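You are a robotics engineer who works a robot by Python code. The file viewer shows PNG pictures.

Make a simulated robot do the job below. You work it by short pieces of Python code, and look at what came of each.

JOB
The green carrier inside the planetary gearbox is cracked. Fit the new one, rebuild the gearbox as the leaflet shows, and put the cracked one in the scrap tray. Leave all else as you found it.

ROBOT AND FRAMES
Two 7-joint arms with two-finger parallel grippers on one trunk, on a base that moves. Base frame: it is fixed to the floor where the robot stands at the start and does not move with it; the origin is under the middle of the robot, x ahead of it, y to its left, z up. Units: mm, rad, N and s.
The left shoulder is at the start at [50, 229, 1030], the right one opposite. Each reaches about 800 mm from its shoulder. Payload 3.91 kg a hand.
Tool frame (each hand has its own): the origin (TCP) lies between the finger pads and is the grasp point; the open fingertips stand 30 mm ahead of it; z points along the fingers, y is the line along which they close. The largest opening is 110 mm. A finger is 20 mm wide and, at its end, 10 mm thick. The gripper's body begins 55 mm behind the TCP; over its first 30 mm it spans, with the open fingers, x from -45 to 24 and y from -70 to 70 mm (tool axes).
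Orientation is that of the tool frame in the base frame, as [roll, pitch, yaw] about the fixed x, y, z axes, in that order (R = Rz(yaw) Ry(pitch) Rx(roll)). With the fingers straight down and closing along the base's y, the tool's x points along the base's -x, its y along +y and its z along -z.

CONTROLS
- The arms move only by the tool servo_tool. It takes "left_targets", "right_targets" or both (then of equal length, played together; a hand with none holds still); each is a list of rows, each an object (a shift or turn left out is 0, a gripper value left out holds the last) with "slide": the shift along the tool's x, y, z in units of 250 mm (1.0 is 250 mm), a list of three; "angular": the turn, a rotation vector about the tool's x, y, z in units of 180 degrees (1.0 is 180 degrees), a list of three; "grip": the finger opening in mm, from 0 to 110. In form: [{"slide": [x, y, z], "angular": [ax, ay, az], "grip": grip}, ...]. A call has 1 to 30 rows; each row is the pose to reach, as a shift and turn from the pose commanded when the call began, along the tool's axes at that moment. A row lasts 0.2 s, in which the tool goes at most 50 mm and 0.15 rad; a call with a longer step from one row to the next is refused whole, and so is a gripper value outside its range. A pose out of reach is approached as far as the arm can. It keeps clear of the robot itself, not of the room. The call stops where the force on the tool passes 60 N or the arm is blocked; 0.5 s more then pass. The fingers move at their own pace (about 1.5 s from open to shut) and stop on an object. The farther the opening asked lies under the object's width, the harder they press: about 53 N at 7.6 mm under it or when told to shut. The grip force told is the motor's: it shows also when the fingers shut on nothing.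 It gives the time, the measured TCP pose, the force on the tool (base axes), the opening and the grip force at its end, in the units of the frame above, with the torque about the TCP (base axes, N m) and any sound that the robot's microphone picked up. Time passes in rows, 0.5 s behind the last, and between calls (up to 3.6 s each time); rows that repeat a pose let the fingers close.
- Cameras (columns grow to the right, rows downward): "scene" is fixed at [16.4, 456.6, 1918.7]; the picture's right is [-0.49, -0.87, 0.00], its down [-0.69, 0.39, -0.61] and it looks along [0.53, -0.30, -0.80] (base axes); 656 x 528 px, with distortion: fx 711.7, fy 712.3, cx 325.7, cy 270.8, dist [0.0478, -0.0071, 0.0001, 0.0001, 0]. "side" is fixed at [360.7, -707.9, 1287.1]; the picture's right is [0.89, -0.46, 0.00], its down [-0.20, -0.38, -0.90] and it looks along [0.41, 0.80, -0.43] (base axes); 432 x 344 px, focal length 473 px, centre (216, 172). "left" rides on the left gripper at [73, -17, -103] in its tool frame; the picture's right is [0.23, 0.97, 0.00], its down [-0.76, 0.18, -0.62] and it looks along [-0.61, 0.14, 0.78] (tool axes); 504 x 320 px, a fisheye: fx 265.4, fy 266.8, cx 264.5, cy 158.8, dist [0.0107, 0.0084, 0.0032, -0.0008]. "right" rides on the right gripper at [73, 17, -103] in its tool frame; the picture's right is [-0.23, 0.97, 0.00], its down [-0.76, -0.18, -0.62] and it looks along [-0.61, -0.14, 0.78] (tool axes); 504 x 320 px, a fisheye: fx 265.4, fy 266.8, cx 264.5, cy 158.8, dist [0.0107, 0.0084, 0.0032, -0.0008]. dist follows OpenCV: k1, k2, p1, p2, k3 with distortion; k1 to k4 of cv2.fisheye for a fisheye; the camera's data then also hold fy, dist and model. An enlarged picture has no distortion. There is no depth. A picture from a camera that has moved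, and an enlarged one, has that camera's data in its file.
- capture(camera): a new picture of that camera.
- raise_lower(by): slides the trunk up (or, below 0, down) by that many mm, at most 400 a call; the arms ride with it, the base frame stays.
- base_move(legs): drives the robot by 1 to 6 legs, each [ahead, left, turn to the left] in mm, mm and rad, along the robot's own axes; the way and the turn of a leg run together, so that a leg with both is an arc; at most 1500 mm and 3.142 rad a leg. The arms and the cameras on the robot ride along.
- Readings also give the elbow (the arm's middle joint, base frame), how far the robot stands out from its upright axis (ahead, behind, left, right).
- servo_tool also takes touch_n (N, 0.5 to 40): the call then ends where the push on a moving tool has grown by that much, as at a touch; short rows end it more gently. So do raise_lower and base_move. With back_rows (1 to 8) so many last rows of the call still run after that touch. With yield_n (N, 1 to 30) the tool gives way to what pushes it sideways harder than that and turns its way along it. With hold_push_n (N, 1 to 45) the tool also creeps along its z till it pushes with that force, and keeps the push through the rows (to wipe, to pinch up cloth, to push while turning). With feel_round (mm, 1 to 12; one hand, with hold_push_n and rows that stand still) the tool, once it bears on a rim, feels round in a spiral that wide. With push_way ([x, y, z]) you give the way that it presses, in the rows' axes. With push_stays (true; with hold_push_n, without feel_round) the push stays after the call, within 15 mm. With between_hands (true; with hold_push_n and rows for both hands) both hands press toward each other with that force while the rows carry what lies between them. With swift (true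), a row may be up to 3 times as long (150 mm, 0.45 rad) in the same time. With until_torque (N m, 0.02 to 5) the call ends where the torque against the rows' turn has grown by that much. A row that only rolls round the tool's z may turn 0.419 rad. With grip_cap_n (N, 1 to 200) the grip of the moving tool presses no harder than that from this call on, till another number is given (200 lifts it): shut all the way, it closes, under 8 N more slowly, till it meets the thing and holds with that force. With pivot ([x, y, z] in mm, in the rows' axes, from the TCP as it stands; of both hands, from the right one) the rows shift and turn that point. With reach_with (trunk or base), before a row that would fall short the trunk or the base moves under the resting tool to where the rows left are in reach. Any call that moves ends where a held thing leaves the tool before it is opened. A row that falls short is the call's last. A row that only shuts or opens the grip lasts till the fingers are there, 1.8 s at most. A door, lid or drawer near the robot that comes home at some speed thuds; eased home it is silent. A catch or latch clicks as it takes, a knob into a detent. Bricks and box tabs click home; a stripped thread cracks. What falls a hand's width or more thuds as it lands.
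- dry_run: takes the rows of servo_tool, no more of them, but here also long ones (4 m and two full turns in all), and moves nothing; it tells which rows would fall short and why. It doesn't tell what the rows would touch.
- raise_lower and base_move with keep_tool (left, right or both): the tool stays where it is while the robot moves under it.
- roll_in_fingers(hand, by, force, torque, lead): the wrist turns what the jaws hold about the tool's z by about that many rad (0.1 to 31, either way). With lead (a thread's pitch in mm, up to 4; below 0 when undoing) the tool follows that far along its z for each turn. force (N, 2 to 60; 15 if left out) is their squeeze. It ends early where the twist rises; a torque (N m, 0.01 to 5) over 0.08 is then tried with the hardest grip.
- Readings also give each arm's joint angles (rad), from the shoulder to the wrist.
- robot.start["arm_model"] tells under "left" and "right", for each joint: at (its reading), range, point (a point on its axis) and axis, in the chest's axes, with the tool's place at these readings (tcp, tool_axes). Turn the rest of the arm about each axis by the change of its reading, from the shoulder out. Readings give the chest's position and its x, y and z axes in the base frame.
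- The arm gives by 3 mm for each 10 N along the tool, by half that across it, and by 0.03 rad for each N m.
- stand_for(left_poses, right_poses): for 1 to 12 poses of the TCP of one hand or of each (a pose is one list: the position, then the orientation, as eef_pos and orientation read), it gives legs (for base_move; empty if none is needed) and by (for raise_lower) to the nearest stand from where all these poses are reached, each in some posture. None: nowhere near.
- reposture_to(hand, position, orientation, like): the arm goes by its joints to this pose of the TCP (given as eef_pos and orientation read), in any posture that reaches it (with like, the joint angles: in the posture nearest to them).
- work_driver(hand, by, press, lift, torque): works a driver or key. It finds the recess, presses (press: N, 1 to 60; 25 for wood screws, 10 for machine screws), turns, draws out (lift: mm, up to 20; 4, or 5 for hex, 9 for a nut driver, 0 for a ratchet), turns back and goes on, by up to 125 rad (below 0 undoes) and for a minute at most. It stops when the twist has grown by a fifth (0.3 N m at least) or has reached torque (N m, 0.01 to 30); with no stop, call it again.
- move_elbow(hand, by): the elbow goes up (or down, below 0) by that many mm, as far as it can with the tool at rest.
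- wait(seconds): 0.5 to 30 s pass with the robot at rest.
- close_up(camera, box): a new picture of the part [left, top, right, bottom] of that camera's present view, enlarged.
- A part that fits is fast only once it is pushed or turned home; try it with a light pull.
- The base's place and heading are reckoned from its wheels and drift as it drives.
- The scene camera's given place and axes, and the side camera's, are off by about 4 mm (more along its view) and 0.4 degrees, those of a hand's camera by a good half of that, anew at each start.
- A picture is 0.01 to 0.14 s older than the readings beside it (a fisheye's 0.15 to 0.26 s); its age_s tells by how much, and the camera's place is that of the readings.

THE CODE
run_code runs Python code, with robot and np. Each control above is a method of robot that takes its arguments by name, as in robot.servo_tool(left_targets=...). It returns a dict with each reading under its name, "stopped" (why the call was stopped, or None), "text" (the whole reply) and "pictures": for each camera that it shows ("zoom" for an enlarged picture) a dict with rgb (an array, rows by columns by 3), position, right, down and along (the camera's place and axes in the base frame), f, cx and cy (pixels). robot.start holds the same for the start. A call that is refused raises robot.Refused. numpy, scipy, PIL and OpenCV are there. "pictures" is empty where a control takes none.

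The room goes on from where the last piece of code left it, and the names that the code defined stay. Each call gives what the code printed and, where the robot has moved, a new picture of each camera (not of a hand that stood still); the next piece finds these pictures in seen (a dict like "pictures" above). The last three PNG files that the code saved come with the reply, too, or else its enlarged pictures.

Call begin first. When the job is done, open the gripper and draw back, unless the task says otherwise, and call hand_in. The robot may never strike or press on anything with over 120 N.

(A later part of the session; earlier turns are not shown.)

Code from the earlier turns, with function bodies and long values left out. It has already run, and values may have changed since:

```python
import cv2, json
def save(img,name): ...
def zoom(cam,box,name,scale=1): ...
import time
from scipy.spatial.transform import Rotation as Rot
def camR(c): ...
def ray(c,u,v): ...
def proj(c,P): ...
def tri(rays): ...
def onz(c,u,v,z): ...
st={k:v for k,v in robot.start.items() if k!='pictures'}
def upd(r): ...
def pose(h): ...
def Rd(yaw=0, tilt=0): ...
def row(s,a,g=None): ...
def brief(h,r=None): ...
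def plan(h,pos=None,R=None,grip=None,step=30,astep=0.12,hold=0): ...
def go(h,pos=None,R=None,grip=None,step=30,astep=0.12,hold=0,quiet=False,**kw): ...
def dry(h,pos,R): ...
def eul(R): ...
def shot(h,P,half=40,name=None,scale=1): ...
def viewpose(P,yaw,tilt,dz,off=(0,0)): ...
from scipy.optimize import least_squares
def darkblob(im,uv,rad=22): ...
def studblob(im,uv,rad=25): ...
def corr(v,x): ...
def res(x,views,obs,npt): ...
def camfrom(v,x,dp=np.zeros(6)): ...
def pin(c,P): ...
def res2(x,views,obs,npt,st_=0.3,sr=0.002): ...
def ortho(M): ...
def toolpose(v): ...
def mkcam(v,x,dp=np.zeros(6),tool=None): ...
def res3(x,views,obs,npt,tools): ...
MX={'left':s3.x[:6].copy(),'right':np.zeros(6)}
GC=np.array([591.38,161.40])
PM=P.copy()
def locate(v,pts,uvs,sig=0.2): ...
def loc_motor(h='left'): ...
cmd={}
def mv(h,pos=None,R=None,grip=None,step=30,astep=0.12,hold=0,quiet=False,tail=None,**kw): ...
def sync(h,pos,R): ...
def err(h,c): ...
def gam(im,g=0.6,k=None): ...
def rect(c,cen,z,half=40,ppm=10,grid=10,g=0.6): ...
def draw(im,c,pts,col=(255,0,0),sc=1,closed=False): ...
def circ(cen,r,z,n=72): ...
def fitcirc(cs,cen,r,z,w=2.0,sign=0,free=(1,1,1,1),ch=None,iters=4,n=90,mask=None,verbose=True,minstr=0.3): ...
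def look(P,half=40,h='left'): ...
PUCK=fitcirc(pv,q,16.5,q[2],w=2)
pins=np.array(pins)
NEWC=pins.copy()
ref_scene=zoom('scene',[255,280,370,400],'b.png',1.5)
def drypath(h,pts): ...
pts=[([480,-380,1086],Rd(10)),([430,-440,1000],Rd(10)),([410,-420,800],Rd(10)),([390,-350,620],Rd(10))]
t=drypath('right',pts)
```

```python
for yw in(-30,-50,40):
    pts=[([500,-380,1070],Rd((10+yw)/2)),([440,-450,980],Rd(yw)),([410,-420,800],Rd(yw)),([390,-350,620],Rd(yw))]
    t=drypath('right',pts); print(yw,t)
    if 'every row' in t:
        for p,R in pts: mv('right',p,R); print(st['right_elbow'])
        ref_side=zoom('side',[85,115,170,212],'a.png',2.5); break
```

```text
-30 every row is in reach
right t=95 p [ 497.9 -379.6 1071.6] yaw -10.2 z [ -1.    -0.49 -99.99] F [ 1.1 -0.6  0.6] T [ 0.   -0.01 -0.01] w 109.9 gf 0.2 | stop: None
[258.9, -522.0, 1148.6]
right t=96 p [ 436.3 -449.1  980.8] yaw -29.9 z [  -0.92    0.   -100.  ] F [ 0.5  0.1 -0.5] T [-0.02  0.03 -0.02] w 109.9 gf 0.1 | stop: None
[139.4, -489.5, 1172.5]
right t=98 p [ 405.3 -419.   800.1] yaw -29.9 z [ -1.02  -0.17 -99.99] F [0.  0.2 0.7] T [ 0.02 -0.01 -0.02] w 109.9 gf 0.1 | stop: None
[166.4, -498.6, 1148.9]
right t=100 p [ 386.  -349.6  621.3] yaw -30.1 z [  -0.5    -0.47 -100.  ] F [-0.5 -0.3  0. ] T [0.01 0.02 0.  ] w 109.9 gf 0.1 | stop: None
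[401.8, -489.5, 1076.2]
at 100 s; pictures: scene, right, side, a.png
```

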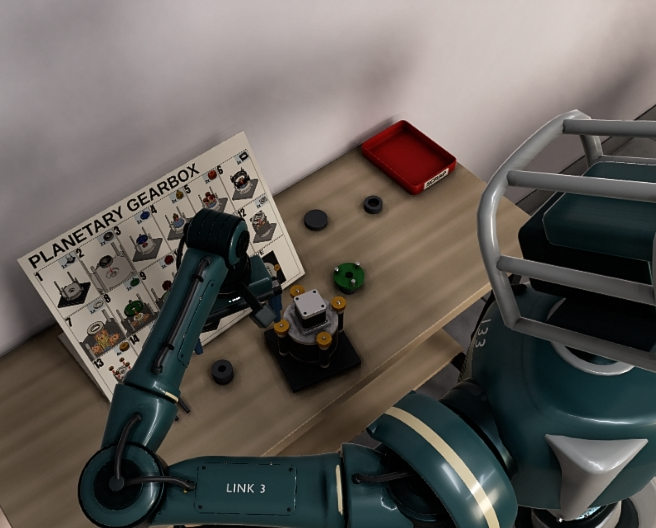

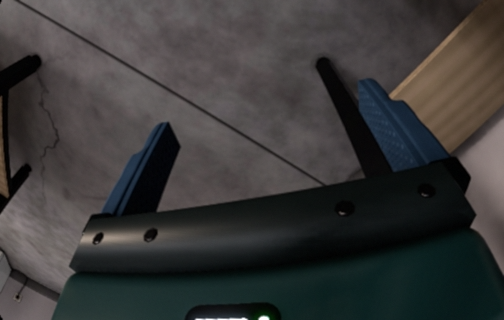

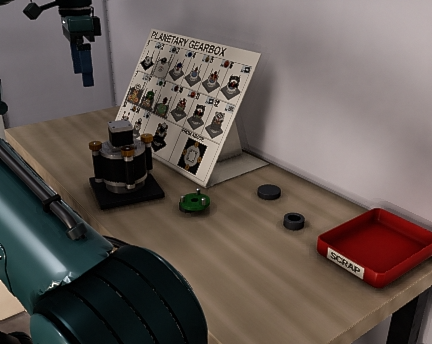

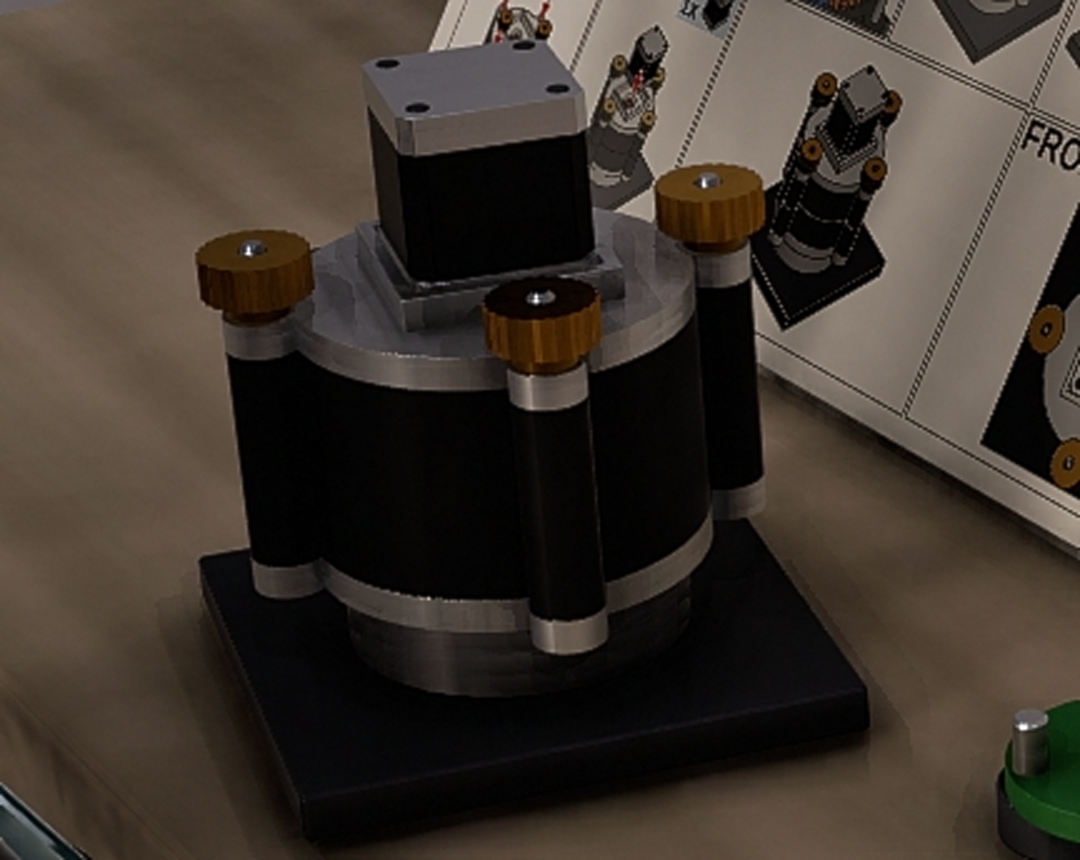

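```python
def fixcam(c,x):
    c=dict(c); M=ortho(camR(c)); c['position']=c['position']+M@x[:3]; c['right'],c['down'],c['along']=(M@Rot.from_rotvec(x[3:]).as_matrix()).T; return c
def calfixed(c,pts,uv):
    s=least_squares(lambda x:np.r_[((pin(fixcam(c,x),pts)-uv)/0.3).ravel(),x/[4,4,7,.007,.007,.007]],np.zeros(6),x_scale=[1,1,1,.001,.001,.001]); print(s.x[:3],np.degrees(s.x[3:]),s.fun[:-6]*0.3); return s.x
uv=(np.array([(417,107),(387,64),(523,45),(558,89),(252,246),(708,178),(540,293),(1030,719)])+0.5)/2.5-0.5
XS=calfixed(ref_side,np.vstack([PM[[0,1,2,3,4,6,7]],NEWC[0]]),uv)
uv=(np.array([(559,171),(442,218),(389,123),(505,77),(567,380),(286,297),(392,68),(664,144),(762,6)])+0.5)/1.5-0.5
XC=calfixed(ref_scene,np.vstack([PM,NEWC[0]]),uv)
cs=fixcam(ref_side,XS)
def zcyl(c,cen,r,u,v):
    o,d=ray(c,u,v); a=d[:2]@d[:2]; b=2*d[:2]@(o[:2]-cen[:2]); cc=(o[:2]-cen[:2])@(o[:2]-cen[:2])-r*r
    t=(-b-np.sqrt(b*b-4*a*cc))/(2*a); return (o+t*d)[2]
for n,u,v,r in [('nut top',543,320,12.5),('nut bot',545,366,12.5),('lug top',548,377,8),('lug bot',551,410,8),('ring bot',569,625,8),('base lug bot',571,653,8)]:
    print(n,zcyl(cs,PM[7],r,u/2.5,v/2.5))
for n,u,v in [('cover top',450,360),('cover bot',452,390),('ring bot',470,599),('base',470,631)]: print(n,zcyl(cs,GC,46,u/2.5,v/2.5))
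```

```text
[-4.44  2.73 -4.91] [-0.07  0.1   0.34] [ 0.01  0.7   0.03  0.35  0.3   0.43 -0.36 -0.06  0.12 -0.31 -0.09 -0.82 -0.09 -0.8   0.09  0.52]
[ 0.94  3.41 -2.54] [-0.34  0.11  0.81] [-0.11  0.35  0.45  0.34  0.29  0.19 -0.5   0.41  0.39 -0.22  0.03 -0.3  -0.7  -0.95 -0.18 -0.2   0.34  0.38]
nut top 936.594953638578
nut bot 925.9225037817064
lug top 921.3585083606561
lug bot 913.5421972532854
ring bot 861.1884960784282
base lug bot 854.1841136320091
cover top 921.2797523300145
cover bot 914.1200827210995
ring bot 862.8583409396604
base 854.7771724996501
at 100 s; pictures: none, as the robot has not moved
```

```python
_mv=mv
def mv(h,pos=None,R=None,**kw):
    r=_mv(h,pos,R,**kw)
    d=pose(h)[0]-cmd[h][0]
    if np.linalg.norm(d)>5: print('!! off commanded by',d, r['text'][-300:])
    for k in r:
        if 'sound' in k or 'heard' in k or 'micro' in k: print('SOUND',k,r[k])
    return r
def extra(r):
    skip=('clock','right_','left_eef','left_ori','left_force','left_wrist','left_gripper','left_finger','left_joint','left_elbow','trunk','robot x','stands','chest','left_mean','left joints','right joints')
    for l in r['text'].split('\n'):
        if not l.startswith(skip): print('  >',l)
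def rel(d,h='left',**kw): return mv(h,cmd[h][0]+np.array(d,float),None,**kw)
def grip(w,h='left',**kw):
    r=upd(robot.servo_tool(**{h+'_targets':[row([0,0,0],[0,0,0],w)]*3},**kw)); brief(h); extra(r); return r
def side(P,half=50,name='a.png',scale=2,g=0.7):
    c=fixcam(shot('side',P,half),XS)
    if name: save(cv2.resize(gam(c['rgb'],g),None,fx=scale,fy=scale,interpolation=cv2.INTER_CUBIC),name)
    return c
GY=-4.16
mv('left',[*GC,1015],Rd(GY),grip=62,hold=4)
c=loc_motor(); err('left',c)
d=np.r_[GC-c['tool'][0][:2],0]; rel(d,hold=2,quiet=True)
c=loc_motor(); err('left',c); print(c['tool'][0])
rel([0,0,973-1015],step=6,touch_n=8)
grip(30,grip_cap_n=35)
side([*GC,950],60)
```

```text
left t=102 p [ 591.7  160.3 1014.7] yaw -4.2 z [   0.38   -0.29 -100.  ] F [-0.4 -0.2  0.5] T [0.01 0.   0.  ] w 62.4 gf 0.1 | stop: None
  true-cmd [-0.2  -1.13 -0.39] [-2.34 -1.44  0.9 ] read-cmd [ 0.32 -1.1  -0.3 ] rms 0.19
  true-cmd [ 0.11 -1.16 -0.3 ] [-2.   -0.64  0.84] read-cmd [ 1.42 -0.83 -0.3 ] rms 0.10
[ 591.69  161.37 1014.7 ]
left t=104 p [591.2 163.3 972.3] yaw -4.2 z [   0.18   -0.27 -100.  ] F [0.  0.2 0.4] T [-0.02  0.01  0.01] w 62.4 gf 0.1 | stop: None
left t=106 p [591.5 162.5 973.6] yaw -4.3 z [  -0.13   -0.35 -100.  ] F [-0.8 -2.2 -0.2] T [-0.05  0.04 -0.03] w 41.7 gf 31.3 | stop: None
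  > heard: pop
at 106 s; pictures: scene, left, side, a.png
```

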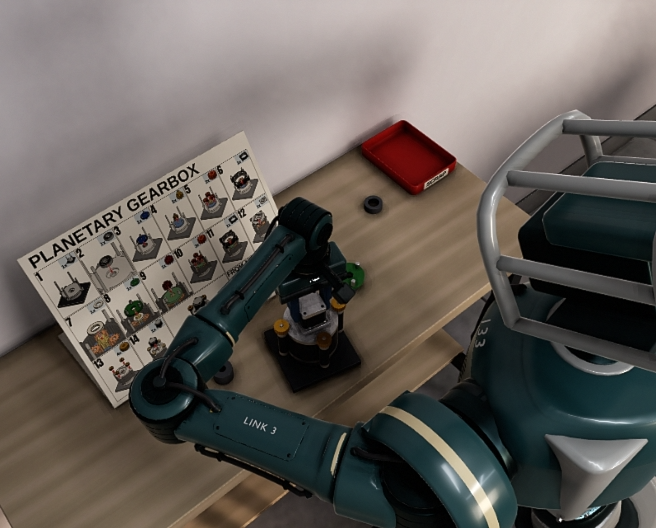

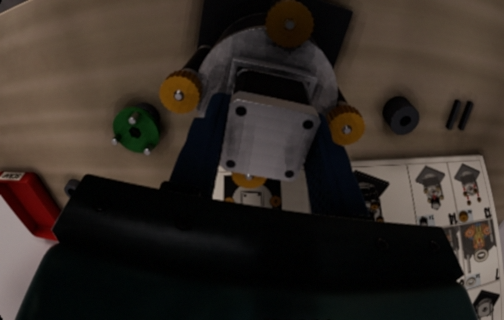

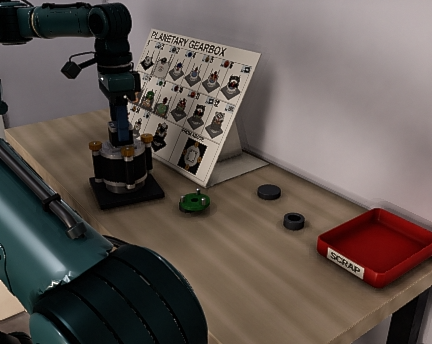

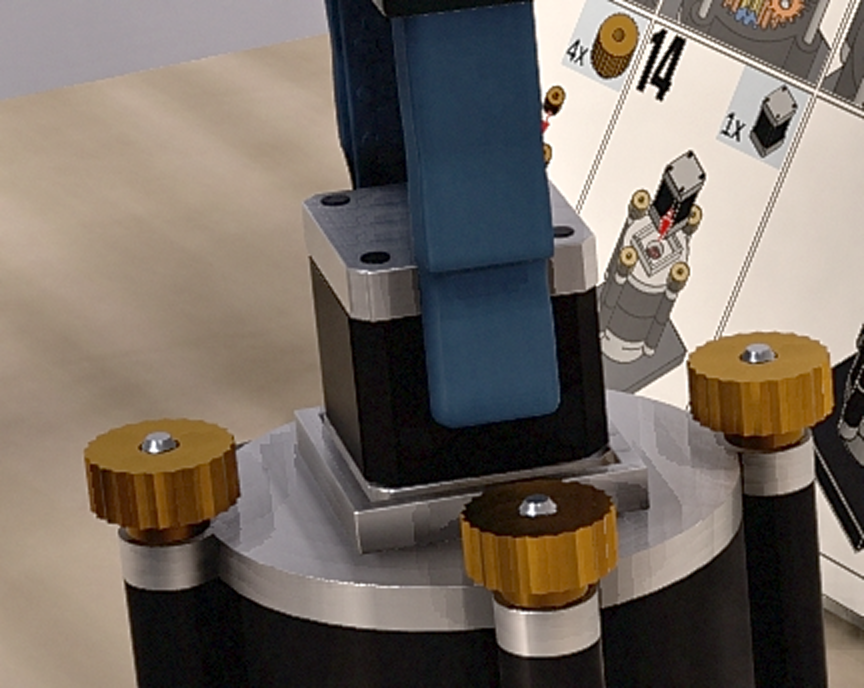

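```python
r=upd(robot.wait(seconds=0.6)); print(r['left_mean force'])
vm0=shot('left',[*GC,950],62); cm0=mkcam(vm0,MX['left']); CMD_motor=(cmd['left'][0].copy(),cmd['left'][1].copy()); print(CMD_motor[0],cm0['tool'][0])
for dz in(3,5,10):
    r=rel([0,0,dz],step=2,touch_n=15,hold=3); extra(r); print(r.get('left_mean force'))
    if r['stopped']: break
side([*GC,950],60)
save(gam(vm0['rgb']),'b.png')
```

```text
[-0.98, -2.12, -0.3]
[591.58 162.53 973.  ] [591.42 163.11 973.27]
left t=108 p [592.2 163.  974.4] yaw -4.3 z [  -0.26   -0.74 -100.  ] F [ 0.1 -1.4 -4.4] T [-0.11  0.03 -0.03] w 41.7 gf 31.3 | stop: None
[-0.68, -2.58, -4.63]
left t=110 p [592.7 162.7 979.5] yaw -4.2 z [  -0.12   -0.25 -100.  ] F [ 0.3  0.3 -3.7] T [ 0.01  0.   -0.02] w 41.7 gf 31.7 | stop: None
[0.09, -0.01, -3.79]
left t=111 p [592.6 163.  990.7] yaw -4.2 z [  -0.12   -0.25 -100.  ] F [ 0.5 -0.7 -3.1] T [0.   0.01 0.01] w 41.7 gf 31.8 | stop: None
[0.23, 0.05, -4.02]
at 111 s; pictures: scene, left, side, a.png, b.png
```

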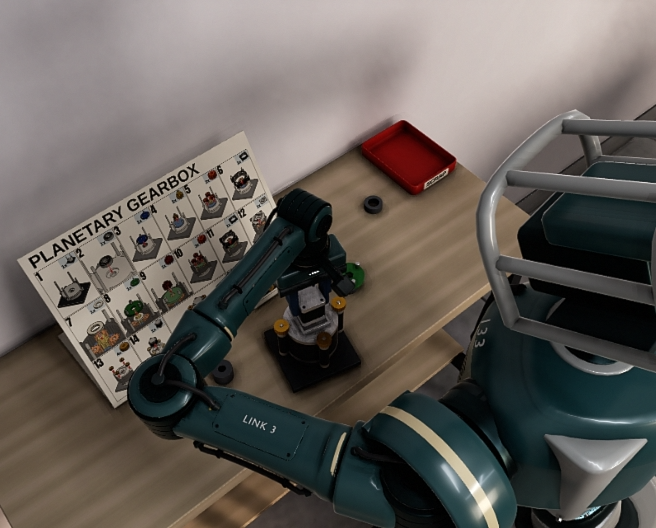

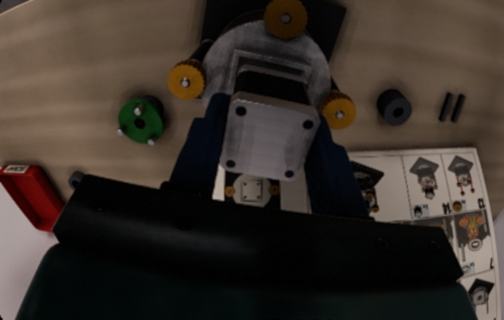

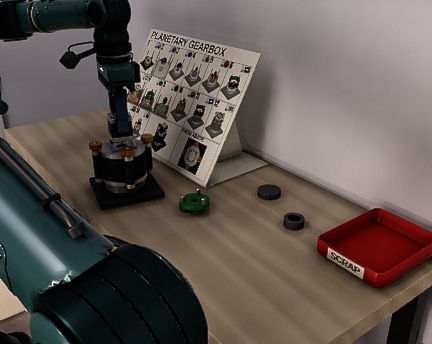

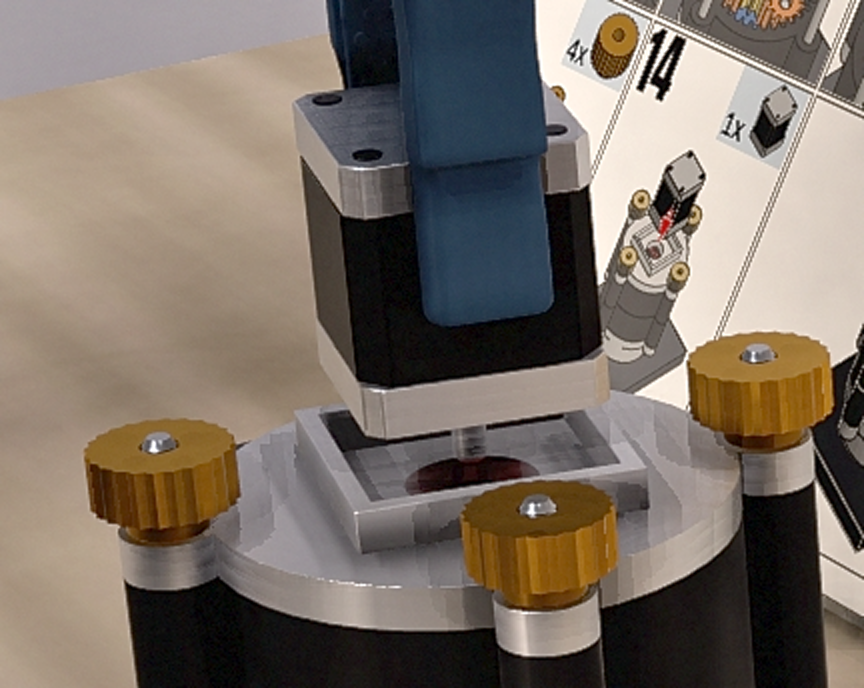

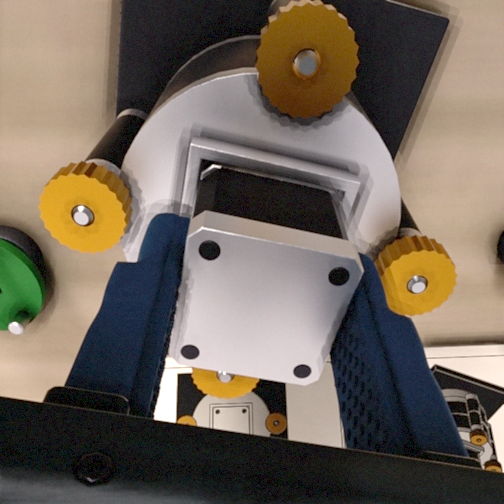

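```python
r=rel([0,0,45],step=5,touch_n=10,hold=2)
cs=side([*GC,980],45,scale=2.5)
def inhand(h,pts_model,uvs,c):
    pass
c=look([*cmd['left'][0][:2],1030],35)
p,R=c['tool']; guess=PM[:4]+(cmd['left'][0]-CMD_motor[0]); uv=pin(c,guess)
def darkblob2(im,uv,rad):
    s=0.5; q=darkblob(cv2.resize(np.asarray(im),None,fx=s,fy=s,interpolation=cv2.INTER_AREA),(np.array(uv)+.5)*s-.5,rad); return None if q is None else (q+.5)/s-.5
q=[darkblob2(c['rgb'],u,14) for u in uv]; print(q)
def fitz(c,q,spacing):
    z=cmd['left'][0][2]
    for i in range(5):
        X=np.array([onz(c,*u,z) for u in q]); s=np.mean([np.linalg.norm(X[i]-X[i-1]) for i in range(len(q))]); z=c['position'][2]+(z-c['position'][2])*spacing/s
    return np.array([onz(c,*u,z) for u in q])
X=fitz(c,q,31.12); print(X,'in tool',R.T@(X.mean(0)-p),'world offset',X.mean(0)-p)
```

```text
left t=114 p [ 590.6  161.8 1035.5] yaw -4.2 z [  -0.12   -0.25 -100.  ] F [ 0.2  0.3 -3.9] T [ 0.   -0.01  0.03] w 41.7 gf 31.1 | stop: None
[array([162.91, 145.98]), None, array([329.77, 363.33]), array([128.14, 328.66])]
Traceback (most recent call last):
  File "code30", line 16, in <module>
    X=fitz(c,q,31.12); print(X,'in tool',R.T@(X.mean(0)-p),'world offset',X.mean(0)-p)
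  File "code30", line 14, in fitz
    X=np.array([onz(c,*u,z) for u in q]); s=np.mean([np.linalg.norm(X[i]-X[i-1]) for i in range(len(q))]); z=c['position'][2]+(z-c['position'][2])*spacing/s
                ~~~^^^^^^^^
TypeError: Value after * must be an iterable, not NoneType
at 114 s; pictures: scene, left, side, a.png
```

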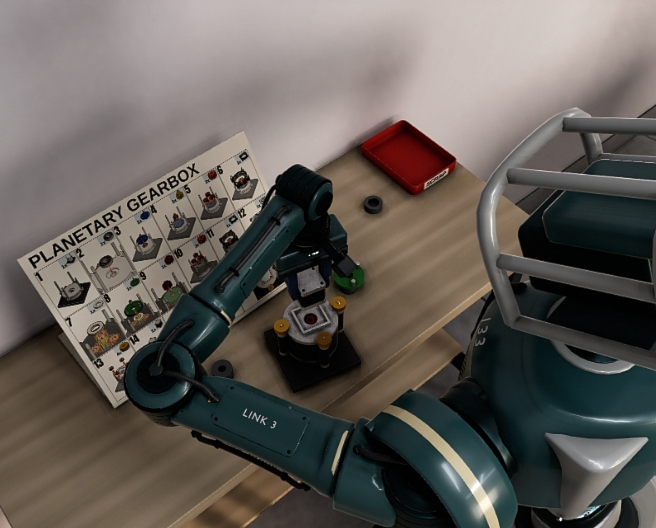

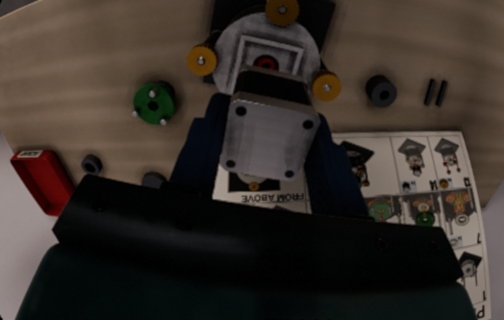

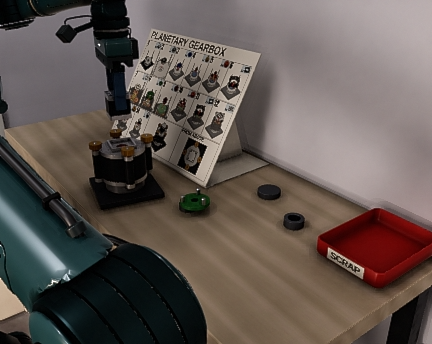

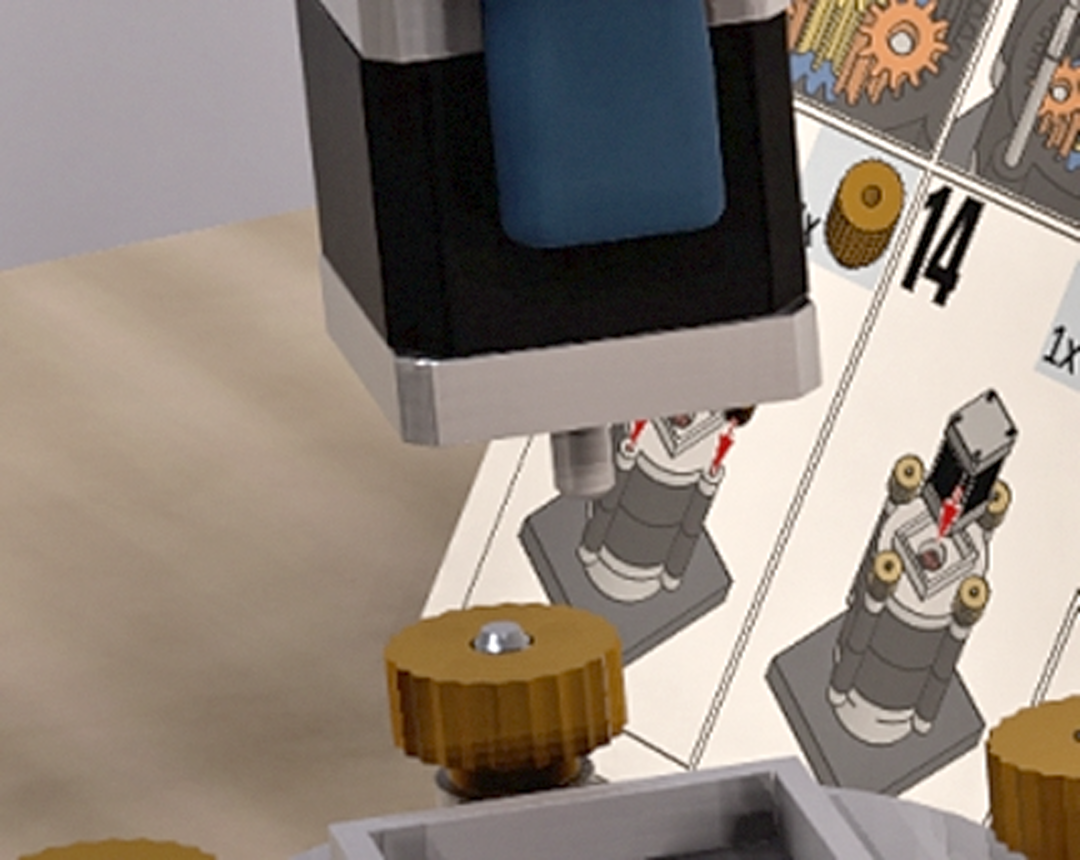

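```python
X=np.array([onz(c,*q[i],1035.5-2.8) for i in(0,2)]); print('motor centre - tcp',X.mean(0)-p, np.linalg.norm(X[0]-X[1])/2**.5)
mv('left',[PUCK[0],PUCK[1],1036],Rd(GY),step=25)
mv('left',[PUCK[0],PUCK[1],925],Rd(GY),step=15,hold=2)
c=look([*PUCK[:2],850],45); save(gam(c['rgb']),'b.png')
r=mv('left',[PUCK[0],PUCK[1],893],None,step=3,touch_n=4); 
r=upd(robot.wait(seconds=0.6)); brief('left'); print(r['left_mean force'])
zoom('scene',[190,330,260,400],'a.png',1)
```

```text
motor centre - tcp [ 0.36 -0.3  -3.19] 31.21048663012748
left t=116 p [ 623.7  320.7 1033.5] yaw -4.2 z [  -0.12   -0.25 -100.  ] F [ 0.4  0.6 -3.3] T [ 0.02  0.02 -0.01] w 41.7 gf 31.8 | stop: None
left t=118 p [624.3 319.9 924.7] yaw -4.2 z [  -0.12   -0.25 -100.  ] F [ 0.6 -0.7 -4.5] T [-0.03  0.01 -0.04] w 41.7 gf 31.6 | stop: None
left t=120 p [625.7 319.9 899.3] yaw -4.2 z [  -0.12   -0.25 -100.  ] F [ 0.3  0.1 -1.9] T [0.   0.01 0.  ] w 41.7 gf 31.5 | stop: stopped in row 11 (left hand): the force on the tool changed by as much as was asked; the commanded pose now lies on the row's line, as far along as the tool got
left t=121 p [623.8 317.1 899.6] yaw -4.2 z [  -0.12   -0.25 -100.  ] F [ 0.3  0.7 -2.6] T [0.06 0.01 0.  ] w 41.7 gf 32.0 | stop: None
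[0.28, 0.41, -2.52]
at 121 s; pictures: scene, left, side, b.png, a.png
```

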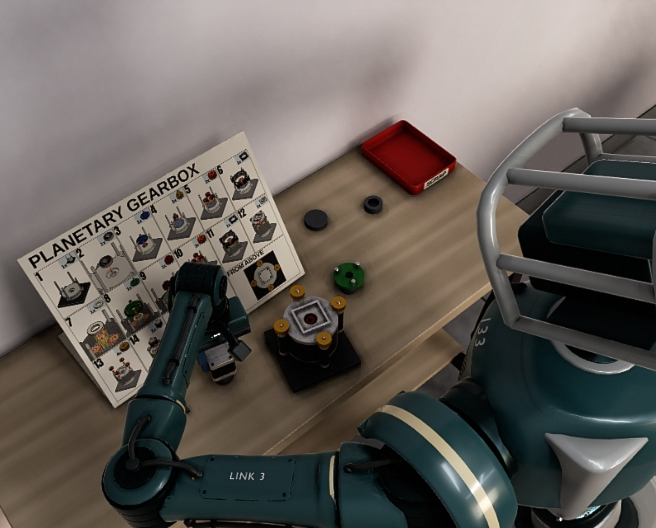

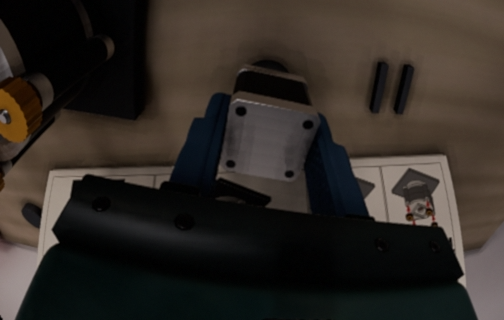

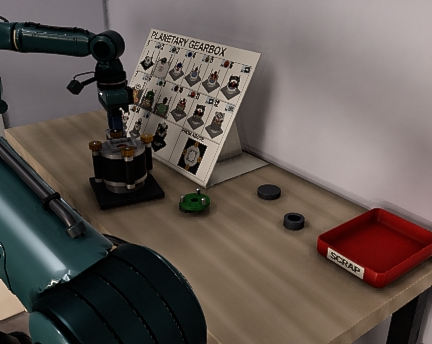

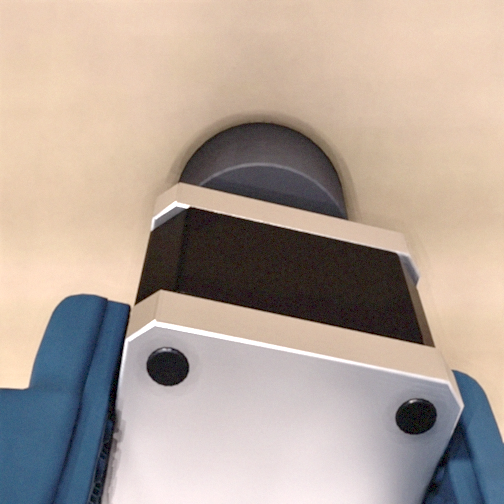

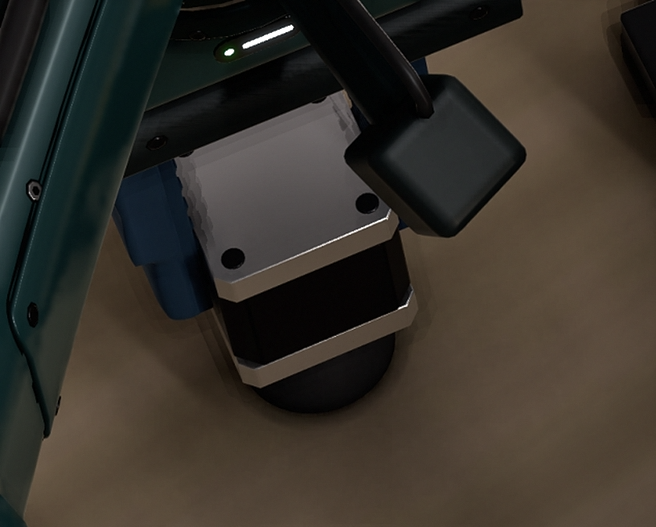

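```python
r=rel([0,0,-0.8],hold=3); print(r.get('left_mean force'))
grip(62)
mv('left',[cmd['left'][0][0],cmd['left'][0][1],1000],None,step=12,hold=2)
c=look([*PUCK[:2],880],45); 
mv('left',[GC[0],GC[1],1020],Rd(GY),step=25,quiet=True); mv('left',[GC[0],GC[1],1005],Rd(GY,15),grip=62,hold=3)
c2=look([*GC,915],25); 
save(np.hstack([gam(c['rgb']),cv2.resize(gam(c2['rgb']),(504,504))]),'a.png')
```

```text
left t=122 p [623.8 317.  899.6] yaw -4.2 z [  -0.12   -0.25 -100.  ] F [ 0.7 -0.4  0.9] T [0.05 0.02 0.  ] w 41.7 gf 31.5 | stop: None
[-0.1, -0.28, -0.18]
left t=123 p [625.7 319.3 898.9] yaw -4.2 z [  -0.12   -0.25 -100.  ] F [ 0.   0.8 -0.4] T [ 0.04 -0.02  0.01] w 61.5 gf 0.0 | stop: None
left t=126 p [ 623.3  318.6 1000.3] yaw -4.2 z [  -0.12   -0.25 -100.  ] F [ 0.1  0.3 -1. ] T [ 0.05 -0.01  0.03] w 61.5 gf 0.1 | stop: None
left t=129 p [ 590.7  161.7 1005.2] yaw -4.2 z [-25.83   1.86 -96.59] F [0.1 0.6 0.4] T [0.02 0.02 0.  ] w 61.5 gf 0.1 | stop: None
at 129 s; pictures: scene, left, side, a.png
```

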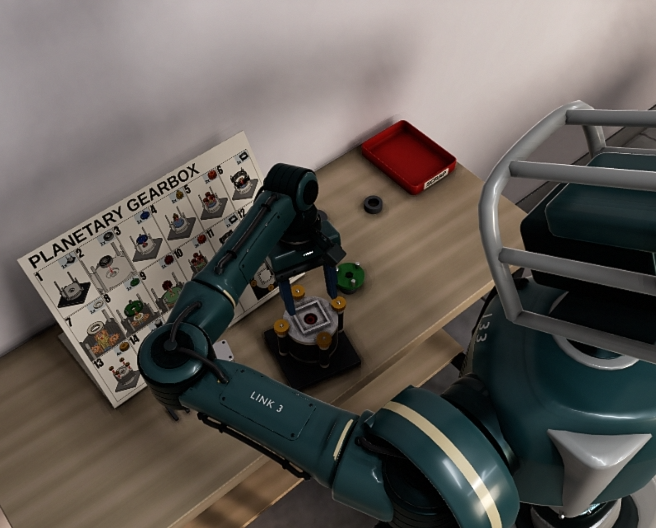

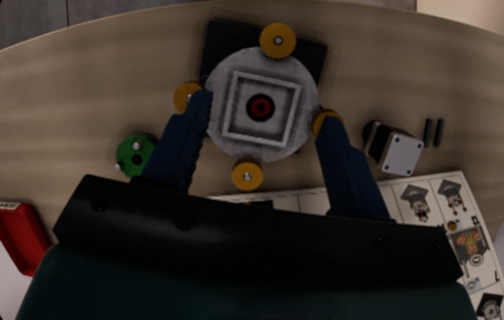

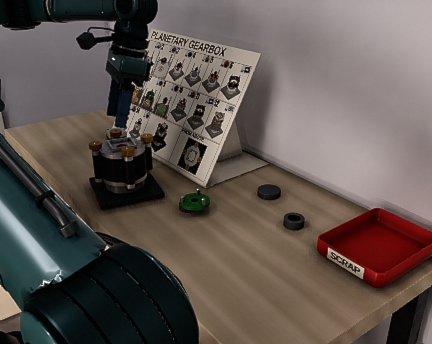

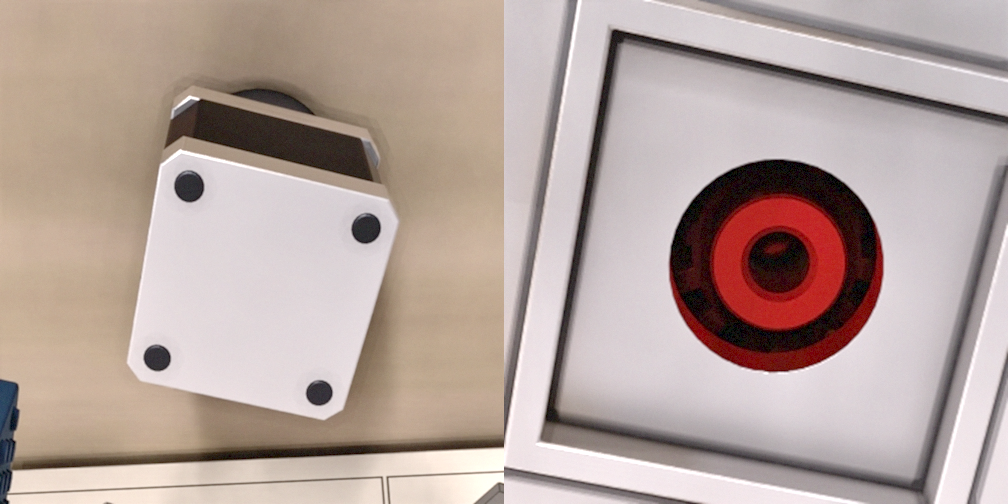

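```python
STUD=PM[4:].copy(); STUD[:,2]=938.4
def find_stud(c,P):
    uv=pin(c,P)[0]; ppm=c['f']/np.linalg.norm(np.array(P)-c['position']); s=3.3/ppm
    q=studblob(cv2.resize(np.asarray(c['rgb']),None,fx=s,fy=s,interpolation=cv2.INTER_AREA),(uv+.5)*s-.5,15)
    return None if q is None else onz(c,*((q+.5)/s-.5),P[2])
def align(fn,tol=0.25,n=3,off=(0,0),verbose=True):
    """bring tool xy (+off) over the point fn() -> (camera, point)"""
    for i in range(n):
        c,X=fn(); d=np.r_[X[:2]-c['tool'][0][:2]-np.array(off),0]
        if verbose: print('  target',X,'miss',d[:2],'cmd-target',cmd['left'][0][:2]+np.array(off)-X[:2])
        if np.linalg.norm(d)>6: raise RuntimeError('too far')
        if np.linalg.norm(d)<tol: break
        rel(d,hold=2,quiet=True)
    return c,X
def over_stud(j,yaw,w=38,z=972):
    mv('left',[*STUD[j][:2],1010],Rd(yaw),grip=w,quiet=True)
    mv('left',[*STUD[j][:2],z],Rd(yaw),step=10,hold=2,quiet=True)
    def fn():
        c=look(STUD[j],22); return c,find_stud(c,STUD[j])
    return align(fn)
c,X=over_stud(0,GY)
rel([0,0,959.5-972],step=4,touch_n=6)
s0=side(STUD[0]-[0,0,5],25,'a.png',1.5)
r=upd(robot.roll_in_fingers(hand='left',by=-6.28,force=20,torque=1.0,lead=-1.0)); brief('left'); extra(r)
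s1=side(STUD[0]-[0,0,5],25,'b.png',1.5)
```

```text
target [539.61 165.07 938.4 ] miss [ 0.26 -0.82] cmd-target [-0.12  0.08]
  target [540.1  165.25 938.4 ] miss [0.98 0.05] cmd-target [-0.35 -0.92]
  target [540.45 165.63 938.4 ] miss [0.06 0.71] cmd-target [ 0.27 -1.25]
left t=134 p [539.2 164.2 959.8] yaw -4.3 z [   0.3    -0.06 -100.  ] F [0.1 0.  0.3] T [0.02 0.02 0.  ] w 37.3 gf 0.0 | stop: None
left t=166 p [539.8 165.3 961.6] yaw -4.2 z [  -0.11   -0.15 -100.  ] F [-0.5 -0.7 -0.1] T [ 0.    0.01 -0.02] w 37.9 gf 0.0 | stop: None
  > fingers rolled: -6.283
  > strokes: 3
at 166 s; pictures: scene, left, side, a.png, b.png
```

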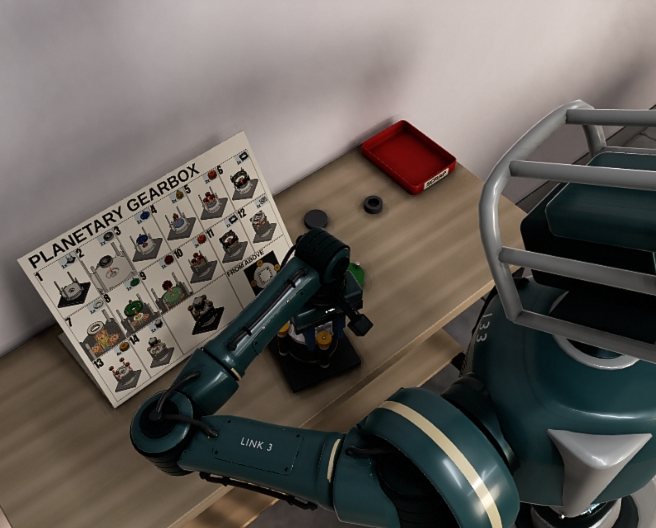

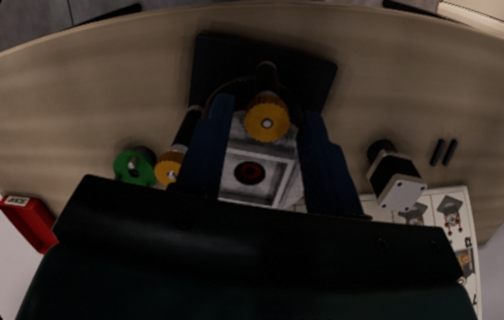

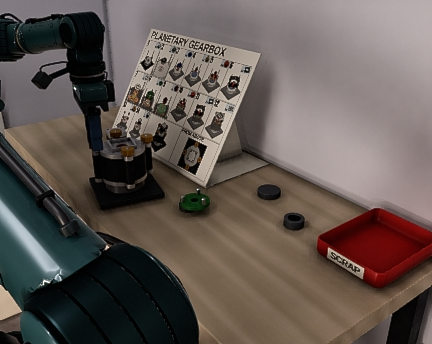

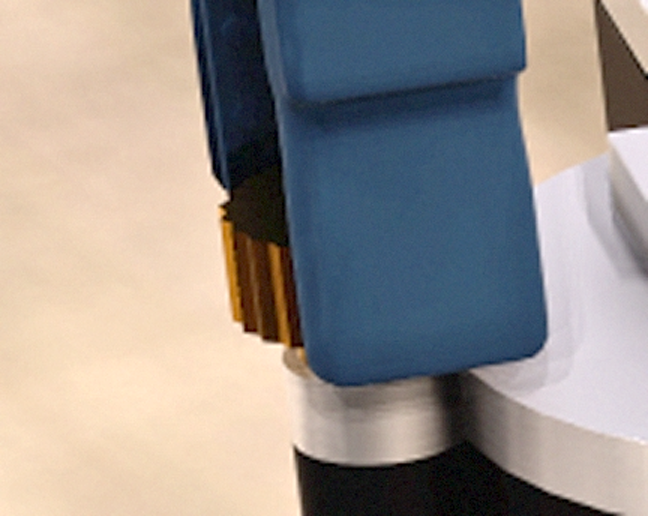

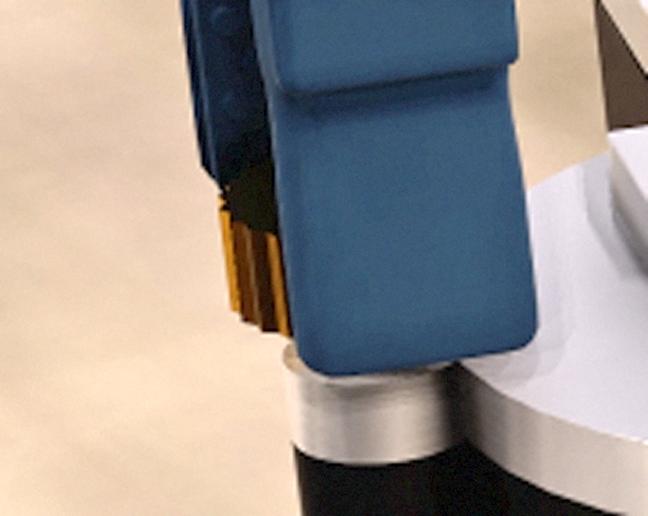

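```python
yel=lambda a:(a[...,0]-a[...,2])/(a[...,0]+10)
ims=[]
for k in range(2):
    c=look(STUD[0],22); p=c['tool'][0]; print(p,find_stud(c,STUD[0])-p)
    f=fitcirc([c],STUD[0],2.2,938.4,w=1.0,sign=-1,free=(1,1,1,0)); print(f[:2]-p[:2])
    ims.append(rect(c,p,938.4,18,14,5)); upd(robot.wait(seconds=1))
save(np.hstack(ims),'a.png')
```

```text
[539.74 164.87 960.99] [  0.19  -0.19 -22.59]
circle [539.99 164.66   2.04 938.4 ] n 83 inl 0.99
[ 0.25 -0.21]
[539.74 164.87 960.99] [  0.19  -0.19 -22.59]
circle [539.98 164.66   2.04 938.4 ] n 82 inl 1.00
[ 0.24 -0.2 ]
at 168 s; pictures: scene, side, a.png
```

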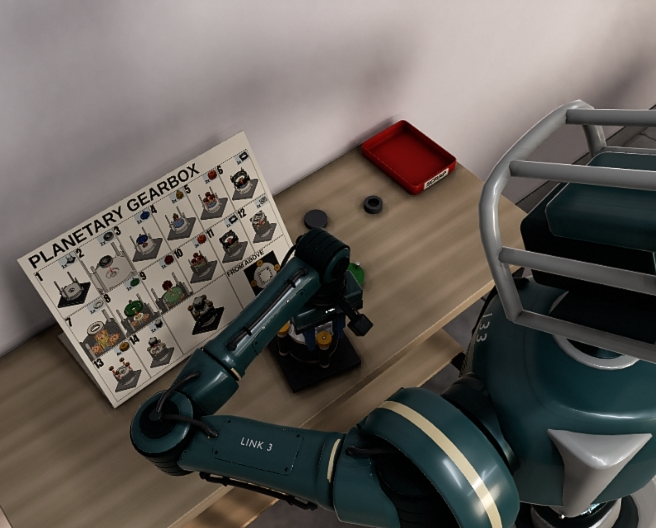

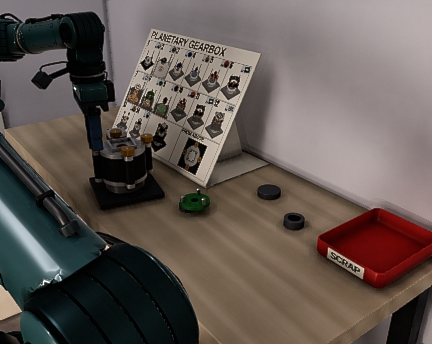

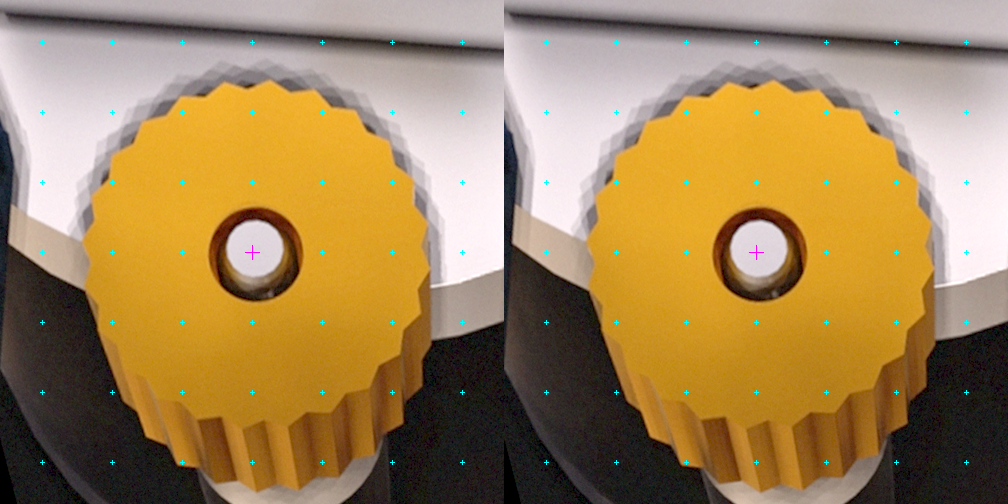

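```python
cmd['left']=(cmd['left'][0]+[0,0,1.0],cmd['left'][1])
def roll(by,force=20,torque=1.0,lead=None):
    kw=dict(hand='left',by=by,force=force,torque=torque)
    if lead is not None: kw['lead']=lead
    t=time.time(); r=upd(robot.roll_in_fingers(**kw)); brief('left'); extra(r)
    a=r.get('fingers rolled',0); cmd['left']=(cmd['left'][0]+[0,0,-a/2/np.pi*abs(lead or 0)],cmd['left'][1]); print('  cmd',cmd['left'][0],'wall %.0f'%(time.time()-t)); return r
r=roll(-31,lead=-1.0)
c=look(STUD[0],22); p=c['tool'][0]
s1=side(STUD[0]-[0,0,2],25,'b.png',1.5); save(rect(c,p,p[2]-23,18,14,5),'a.png')
```

```text
left t=240 p [539.2 165.6 963.7] yaw 76.6 z [  0.66  -1.39 -99.99] F [ 0.2 -0.4  0.6] T [-0.01  0.    0.02] w 37.9 gf 0.1 | stop: None
  > fingers rolled: -17.104
  > strokes: 6
  cmd [540.78 165.09 963.22] wall 194
at 240 s; pictures: scene, left, side, b.png, a.png
```

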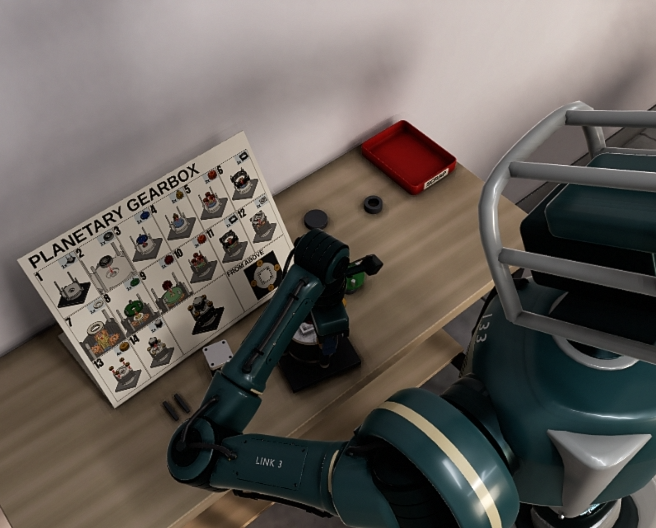

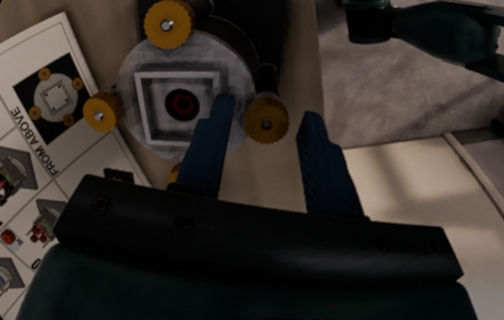

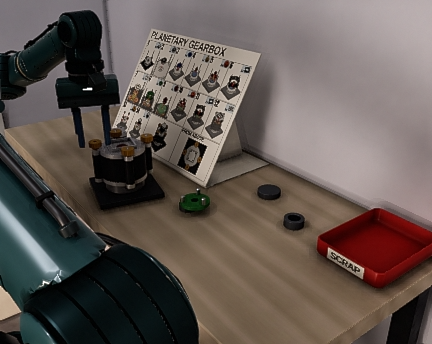

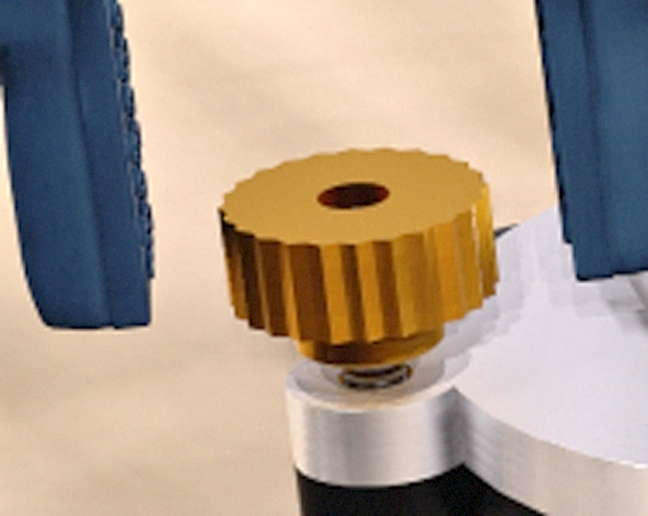

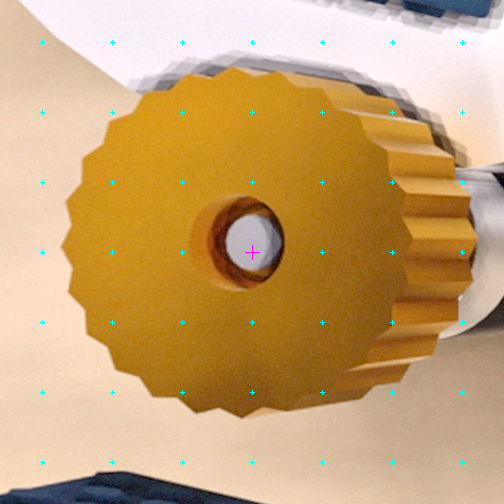

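```python
def zaxis(c,xy,u,v):
    o,d=ray(c,u,v); t=((np.array(xy[:2])-o[:2])@d[:2])/(d[:2]@d[:2]); return (o+t*d)[2]
print(zaxis(s1,STUD[0],353/1.5,195/1.5), zaxis(s1,STUD[0],374/1.5,378/1.5))
print(r['text'])
def getyaw(R): return np.degrees(np.arctan2(-R[0,1],R[1,1]))
```

```text
940.7222502253219 921.8461032518228
clock: 240.2
left_eef_pos: [539.2, 165.6, 963.7]
left_orientation: [-3.132, -0.012, -1.804]
left_force: [0.2, -0.4, 0.6]
left_mean force: [-0.11, 0.05, 0.25]
left_wrist_torque: [-0.01, 0.0, 0.02]
left_gripper_width: 37.9
left_finger_force: 0.1
left_joint angles: [0.977, 0.497, -0.993, 2.089, 1.213, -2.012, 2.51]
left_elbow: [414.0, 410.9, 1025.3]
right_eef_pos: [386.0, -350.2, 623.1]
right_orientation: [-3.135, -0.002, 2.616]
right_force: [0.4, 0.2, -0.2]
right_mean force: [-0.03, -0.1, 0.06]
right_wrist_torque: [0.01, 0.01, 0.01]
right_gripper_width: 109.9
right_finger_force: 0.0
right_joint angles: [0.6, 1.265, -2.049, 1.852, -2.861, 0.555, -0.965]
right_elbow: [394.1, -491.2, 1076.5]
trunk travel left (down, up): [-394.0, 109.0]
robot x, y, heading: [194.4, 4.5, 0.189]
stands out: [427.0, 295.0, 431.0, 585.0]
chest position: [197.3, 3.3, 1174.5]
chest axes: [[0.9833, 0.1818, 0.0], [-0.1818, 0.9833, 0.0], [0.0, 0.0, 1.0]]
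fingers rolled: -17.104
strokes: 6
at 240 s; pictures: none, as the robot has not moved
```

```python
cmd['left']=(cmd['left'][0],Rd(76.6))
rel([0,0,30],step=10)
r=upd(robot.raise_lower(by=60,keep_tool='left')); brief('left'); extra(r)
mv('left',None,Rd(-40))
r=upd(robot.move_elbow(hand='left',by=150)); brief('left'); extra(r); print(st['left_joint angles'],st['left_elbow'],st['chest position'])
sync('left',[*STUD[0][:2],1000],Rd(-40)); print(st['left_joint angles'],st['left_elbow'])
```

```text
left t=241 p [541.  164.2 993. ] yaw 76.6 z [  0.66  -1.39 -99.99] F [ 0.9 -0.5  0.1] T [0.   0.03 0.  ] w 37.9 gf 0.1 | stop: None
left t=243 p [540.8 164.3 992.8] yaw 76.6 z [  0.66  -1.39 -99.99] F [ 0.2 -0.5  0.8] T [-0.02  0.02 -0.01] w 37.9 gf 0.0 | stop: None
left t=247 p [541.2 164.6 992.1] yaw -39.9 z [  0.43  -1.35 -99.99] F [ 1.1  0.5 -0.6] T [0.03 0.02 0.02] w 37.9 gf 0.1 | stop: None
left t=248 p [539.9 164.6 993.2] yaw -39.7 z [  0.3   -1.36 -99.99] F [-0.1 -0.1  0.6] T [ 0.01  0.   -0.06] w 37.9 gf 0.1 | stop: None
[1.838, 0.541, -2.037, 2.072, 1.623, -1.164, 0.59] [442.9, 424.7, 1297.4] [196.9, 2.7, 1231.7]
left t=249 p [ 540.3  165.1 1001.1] yaw -39.6 z [   0.19   -0.24 -100.  ] F [-1.1 -0.3  0.5] T [-0.02 -0.01 -0.03] w 37.9 gf 0.0 | stop: None
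[1.826, 0.548, -2.004, 2.072, 1.625, -1.206, 0.592] [440.9, 430.3, 1293.9]
at 249 s; pictures: scene, right, left, side
```

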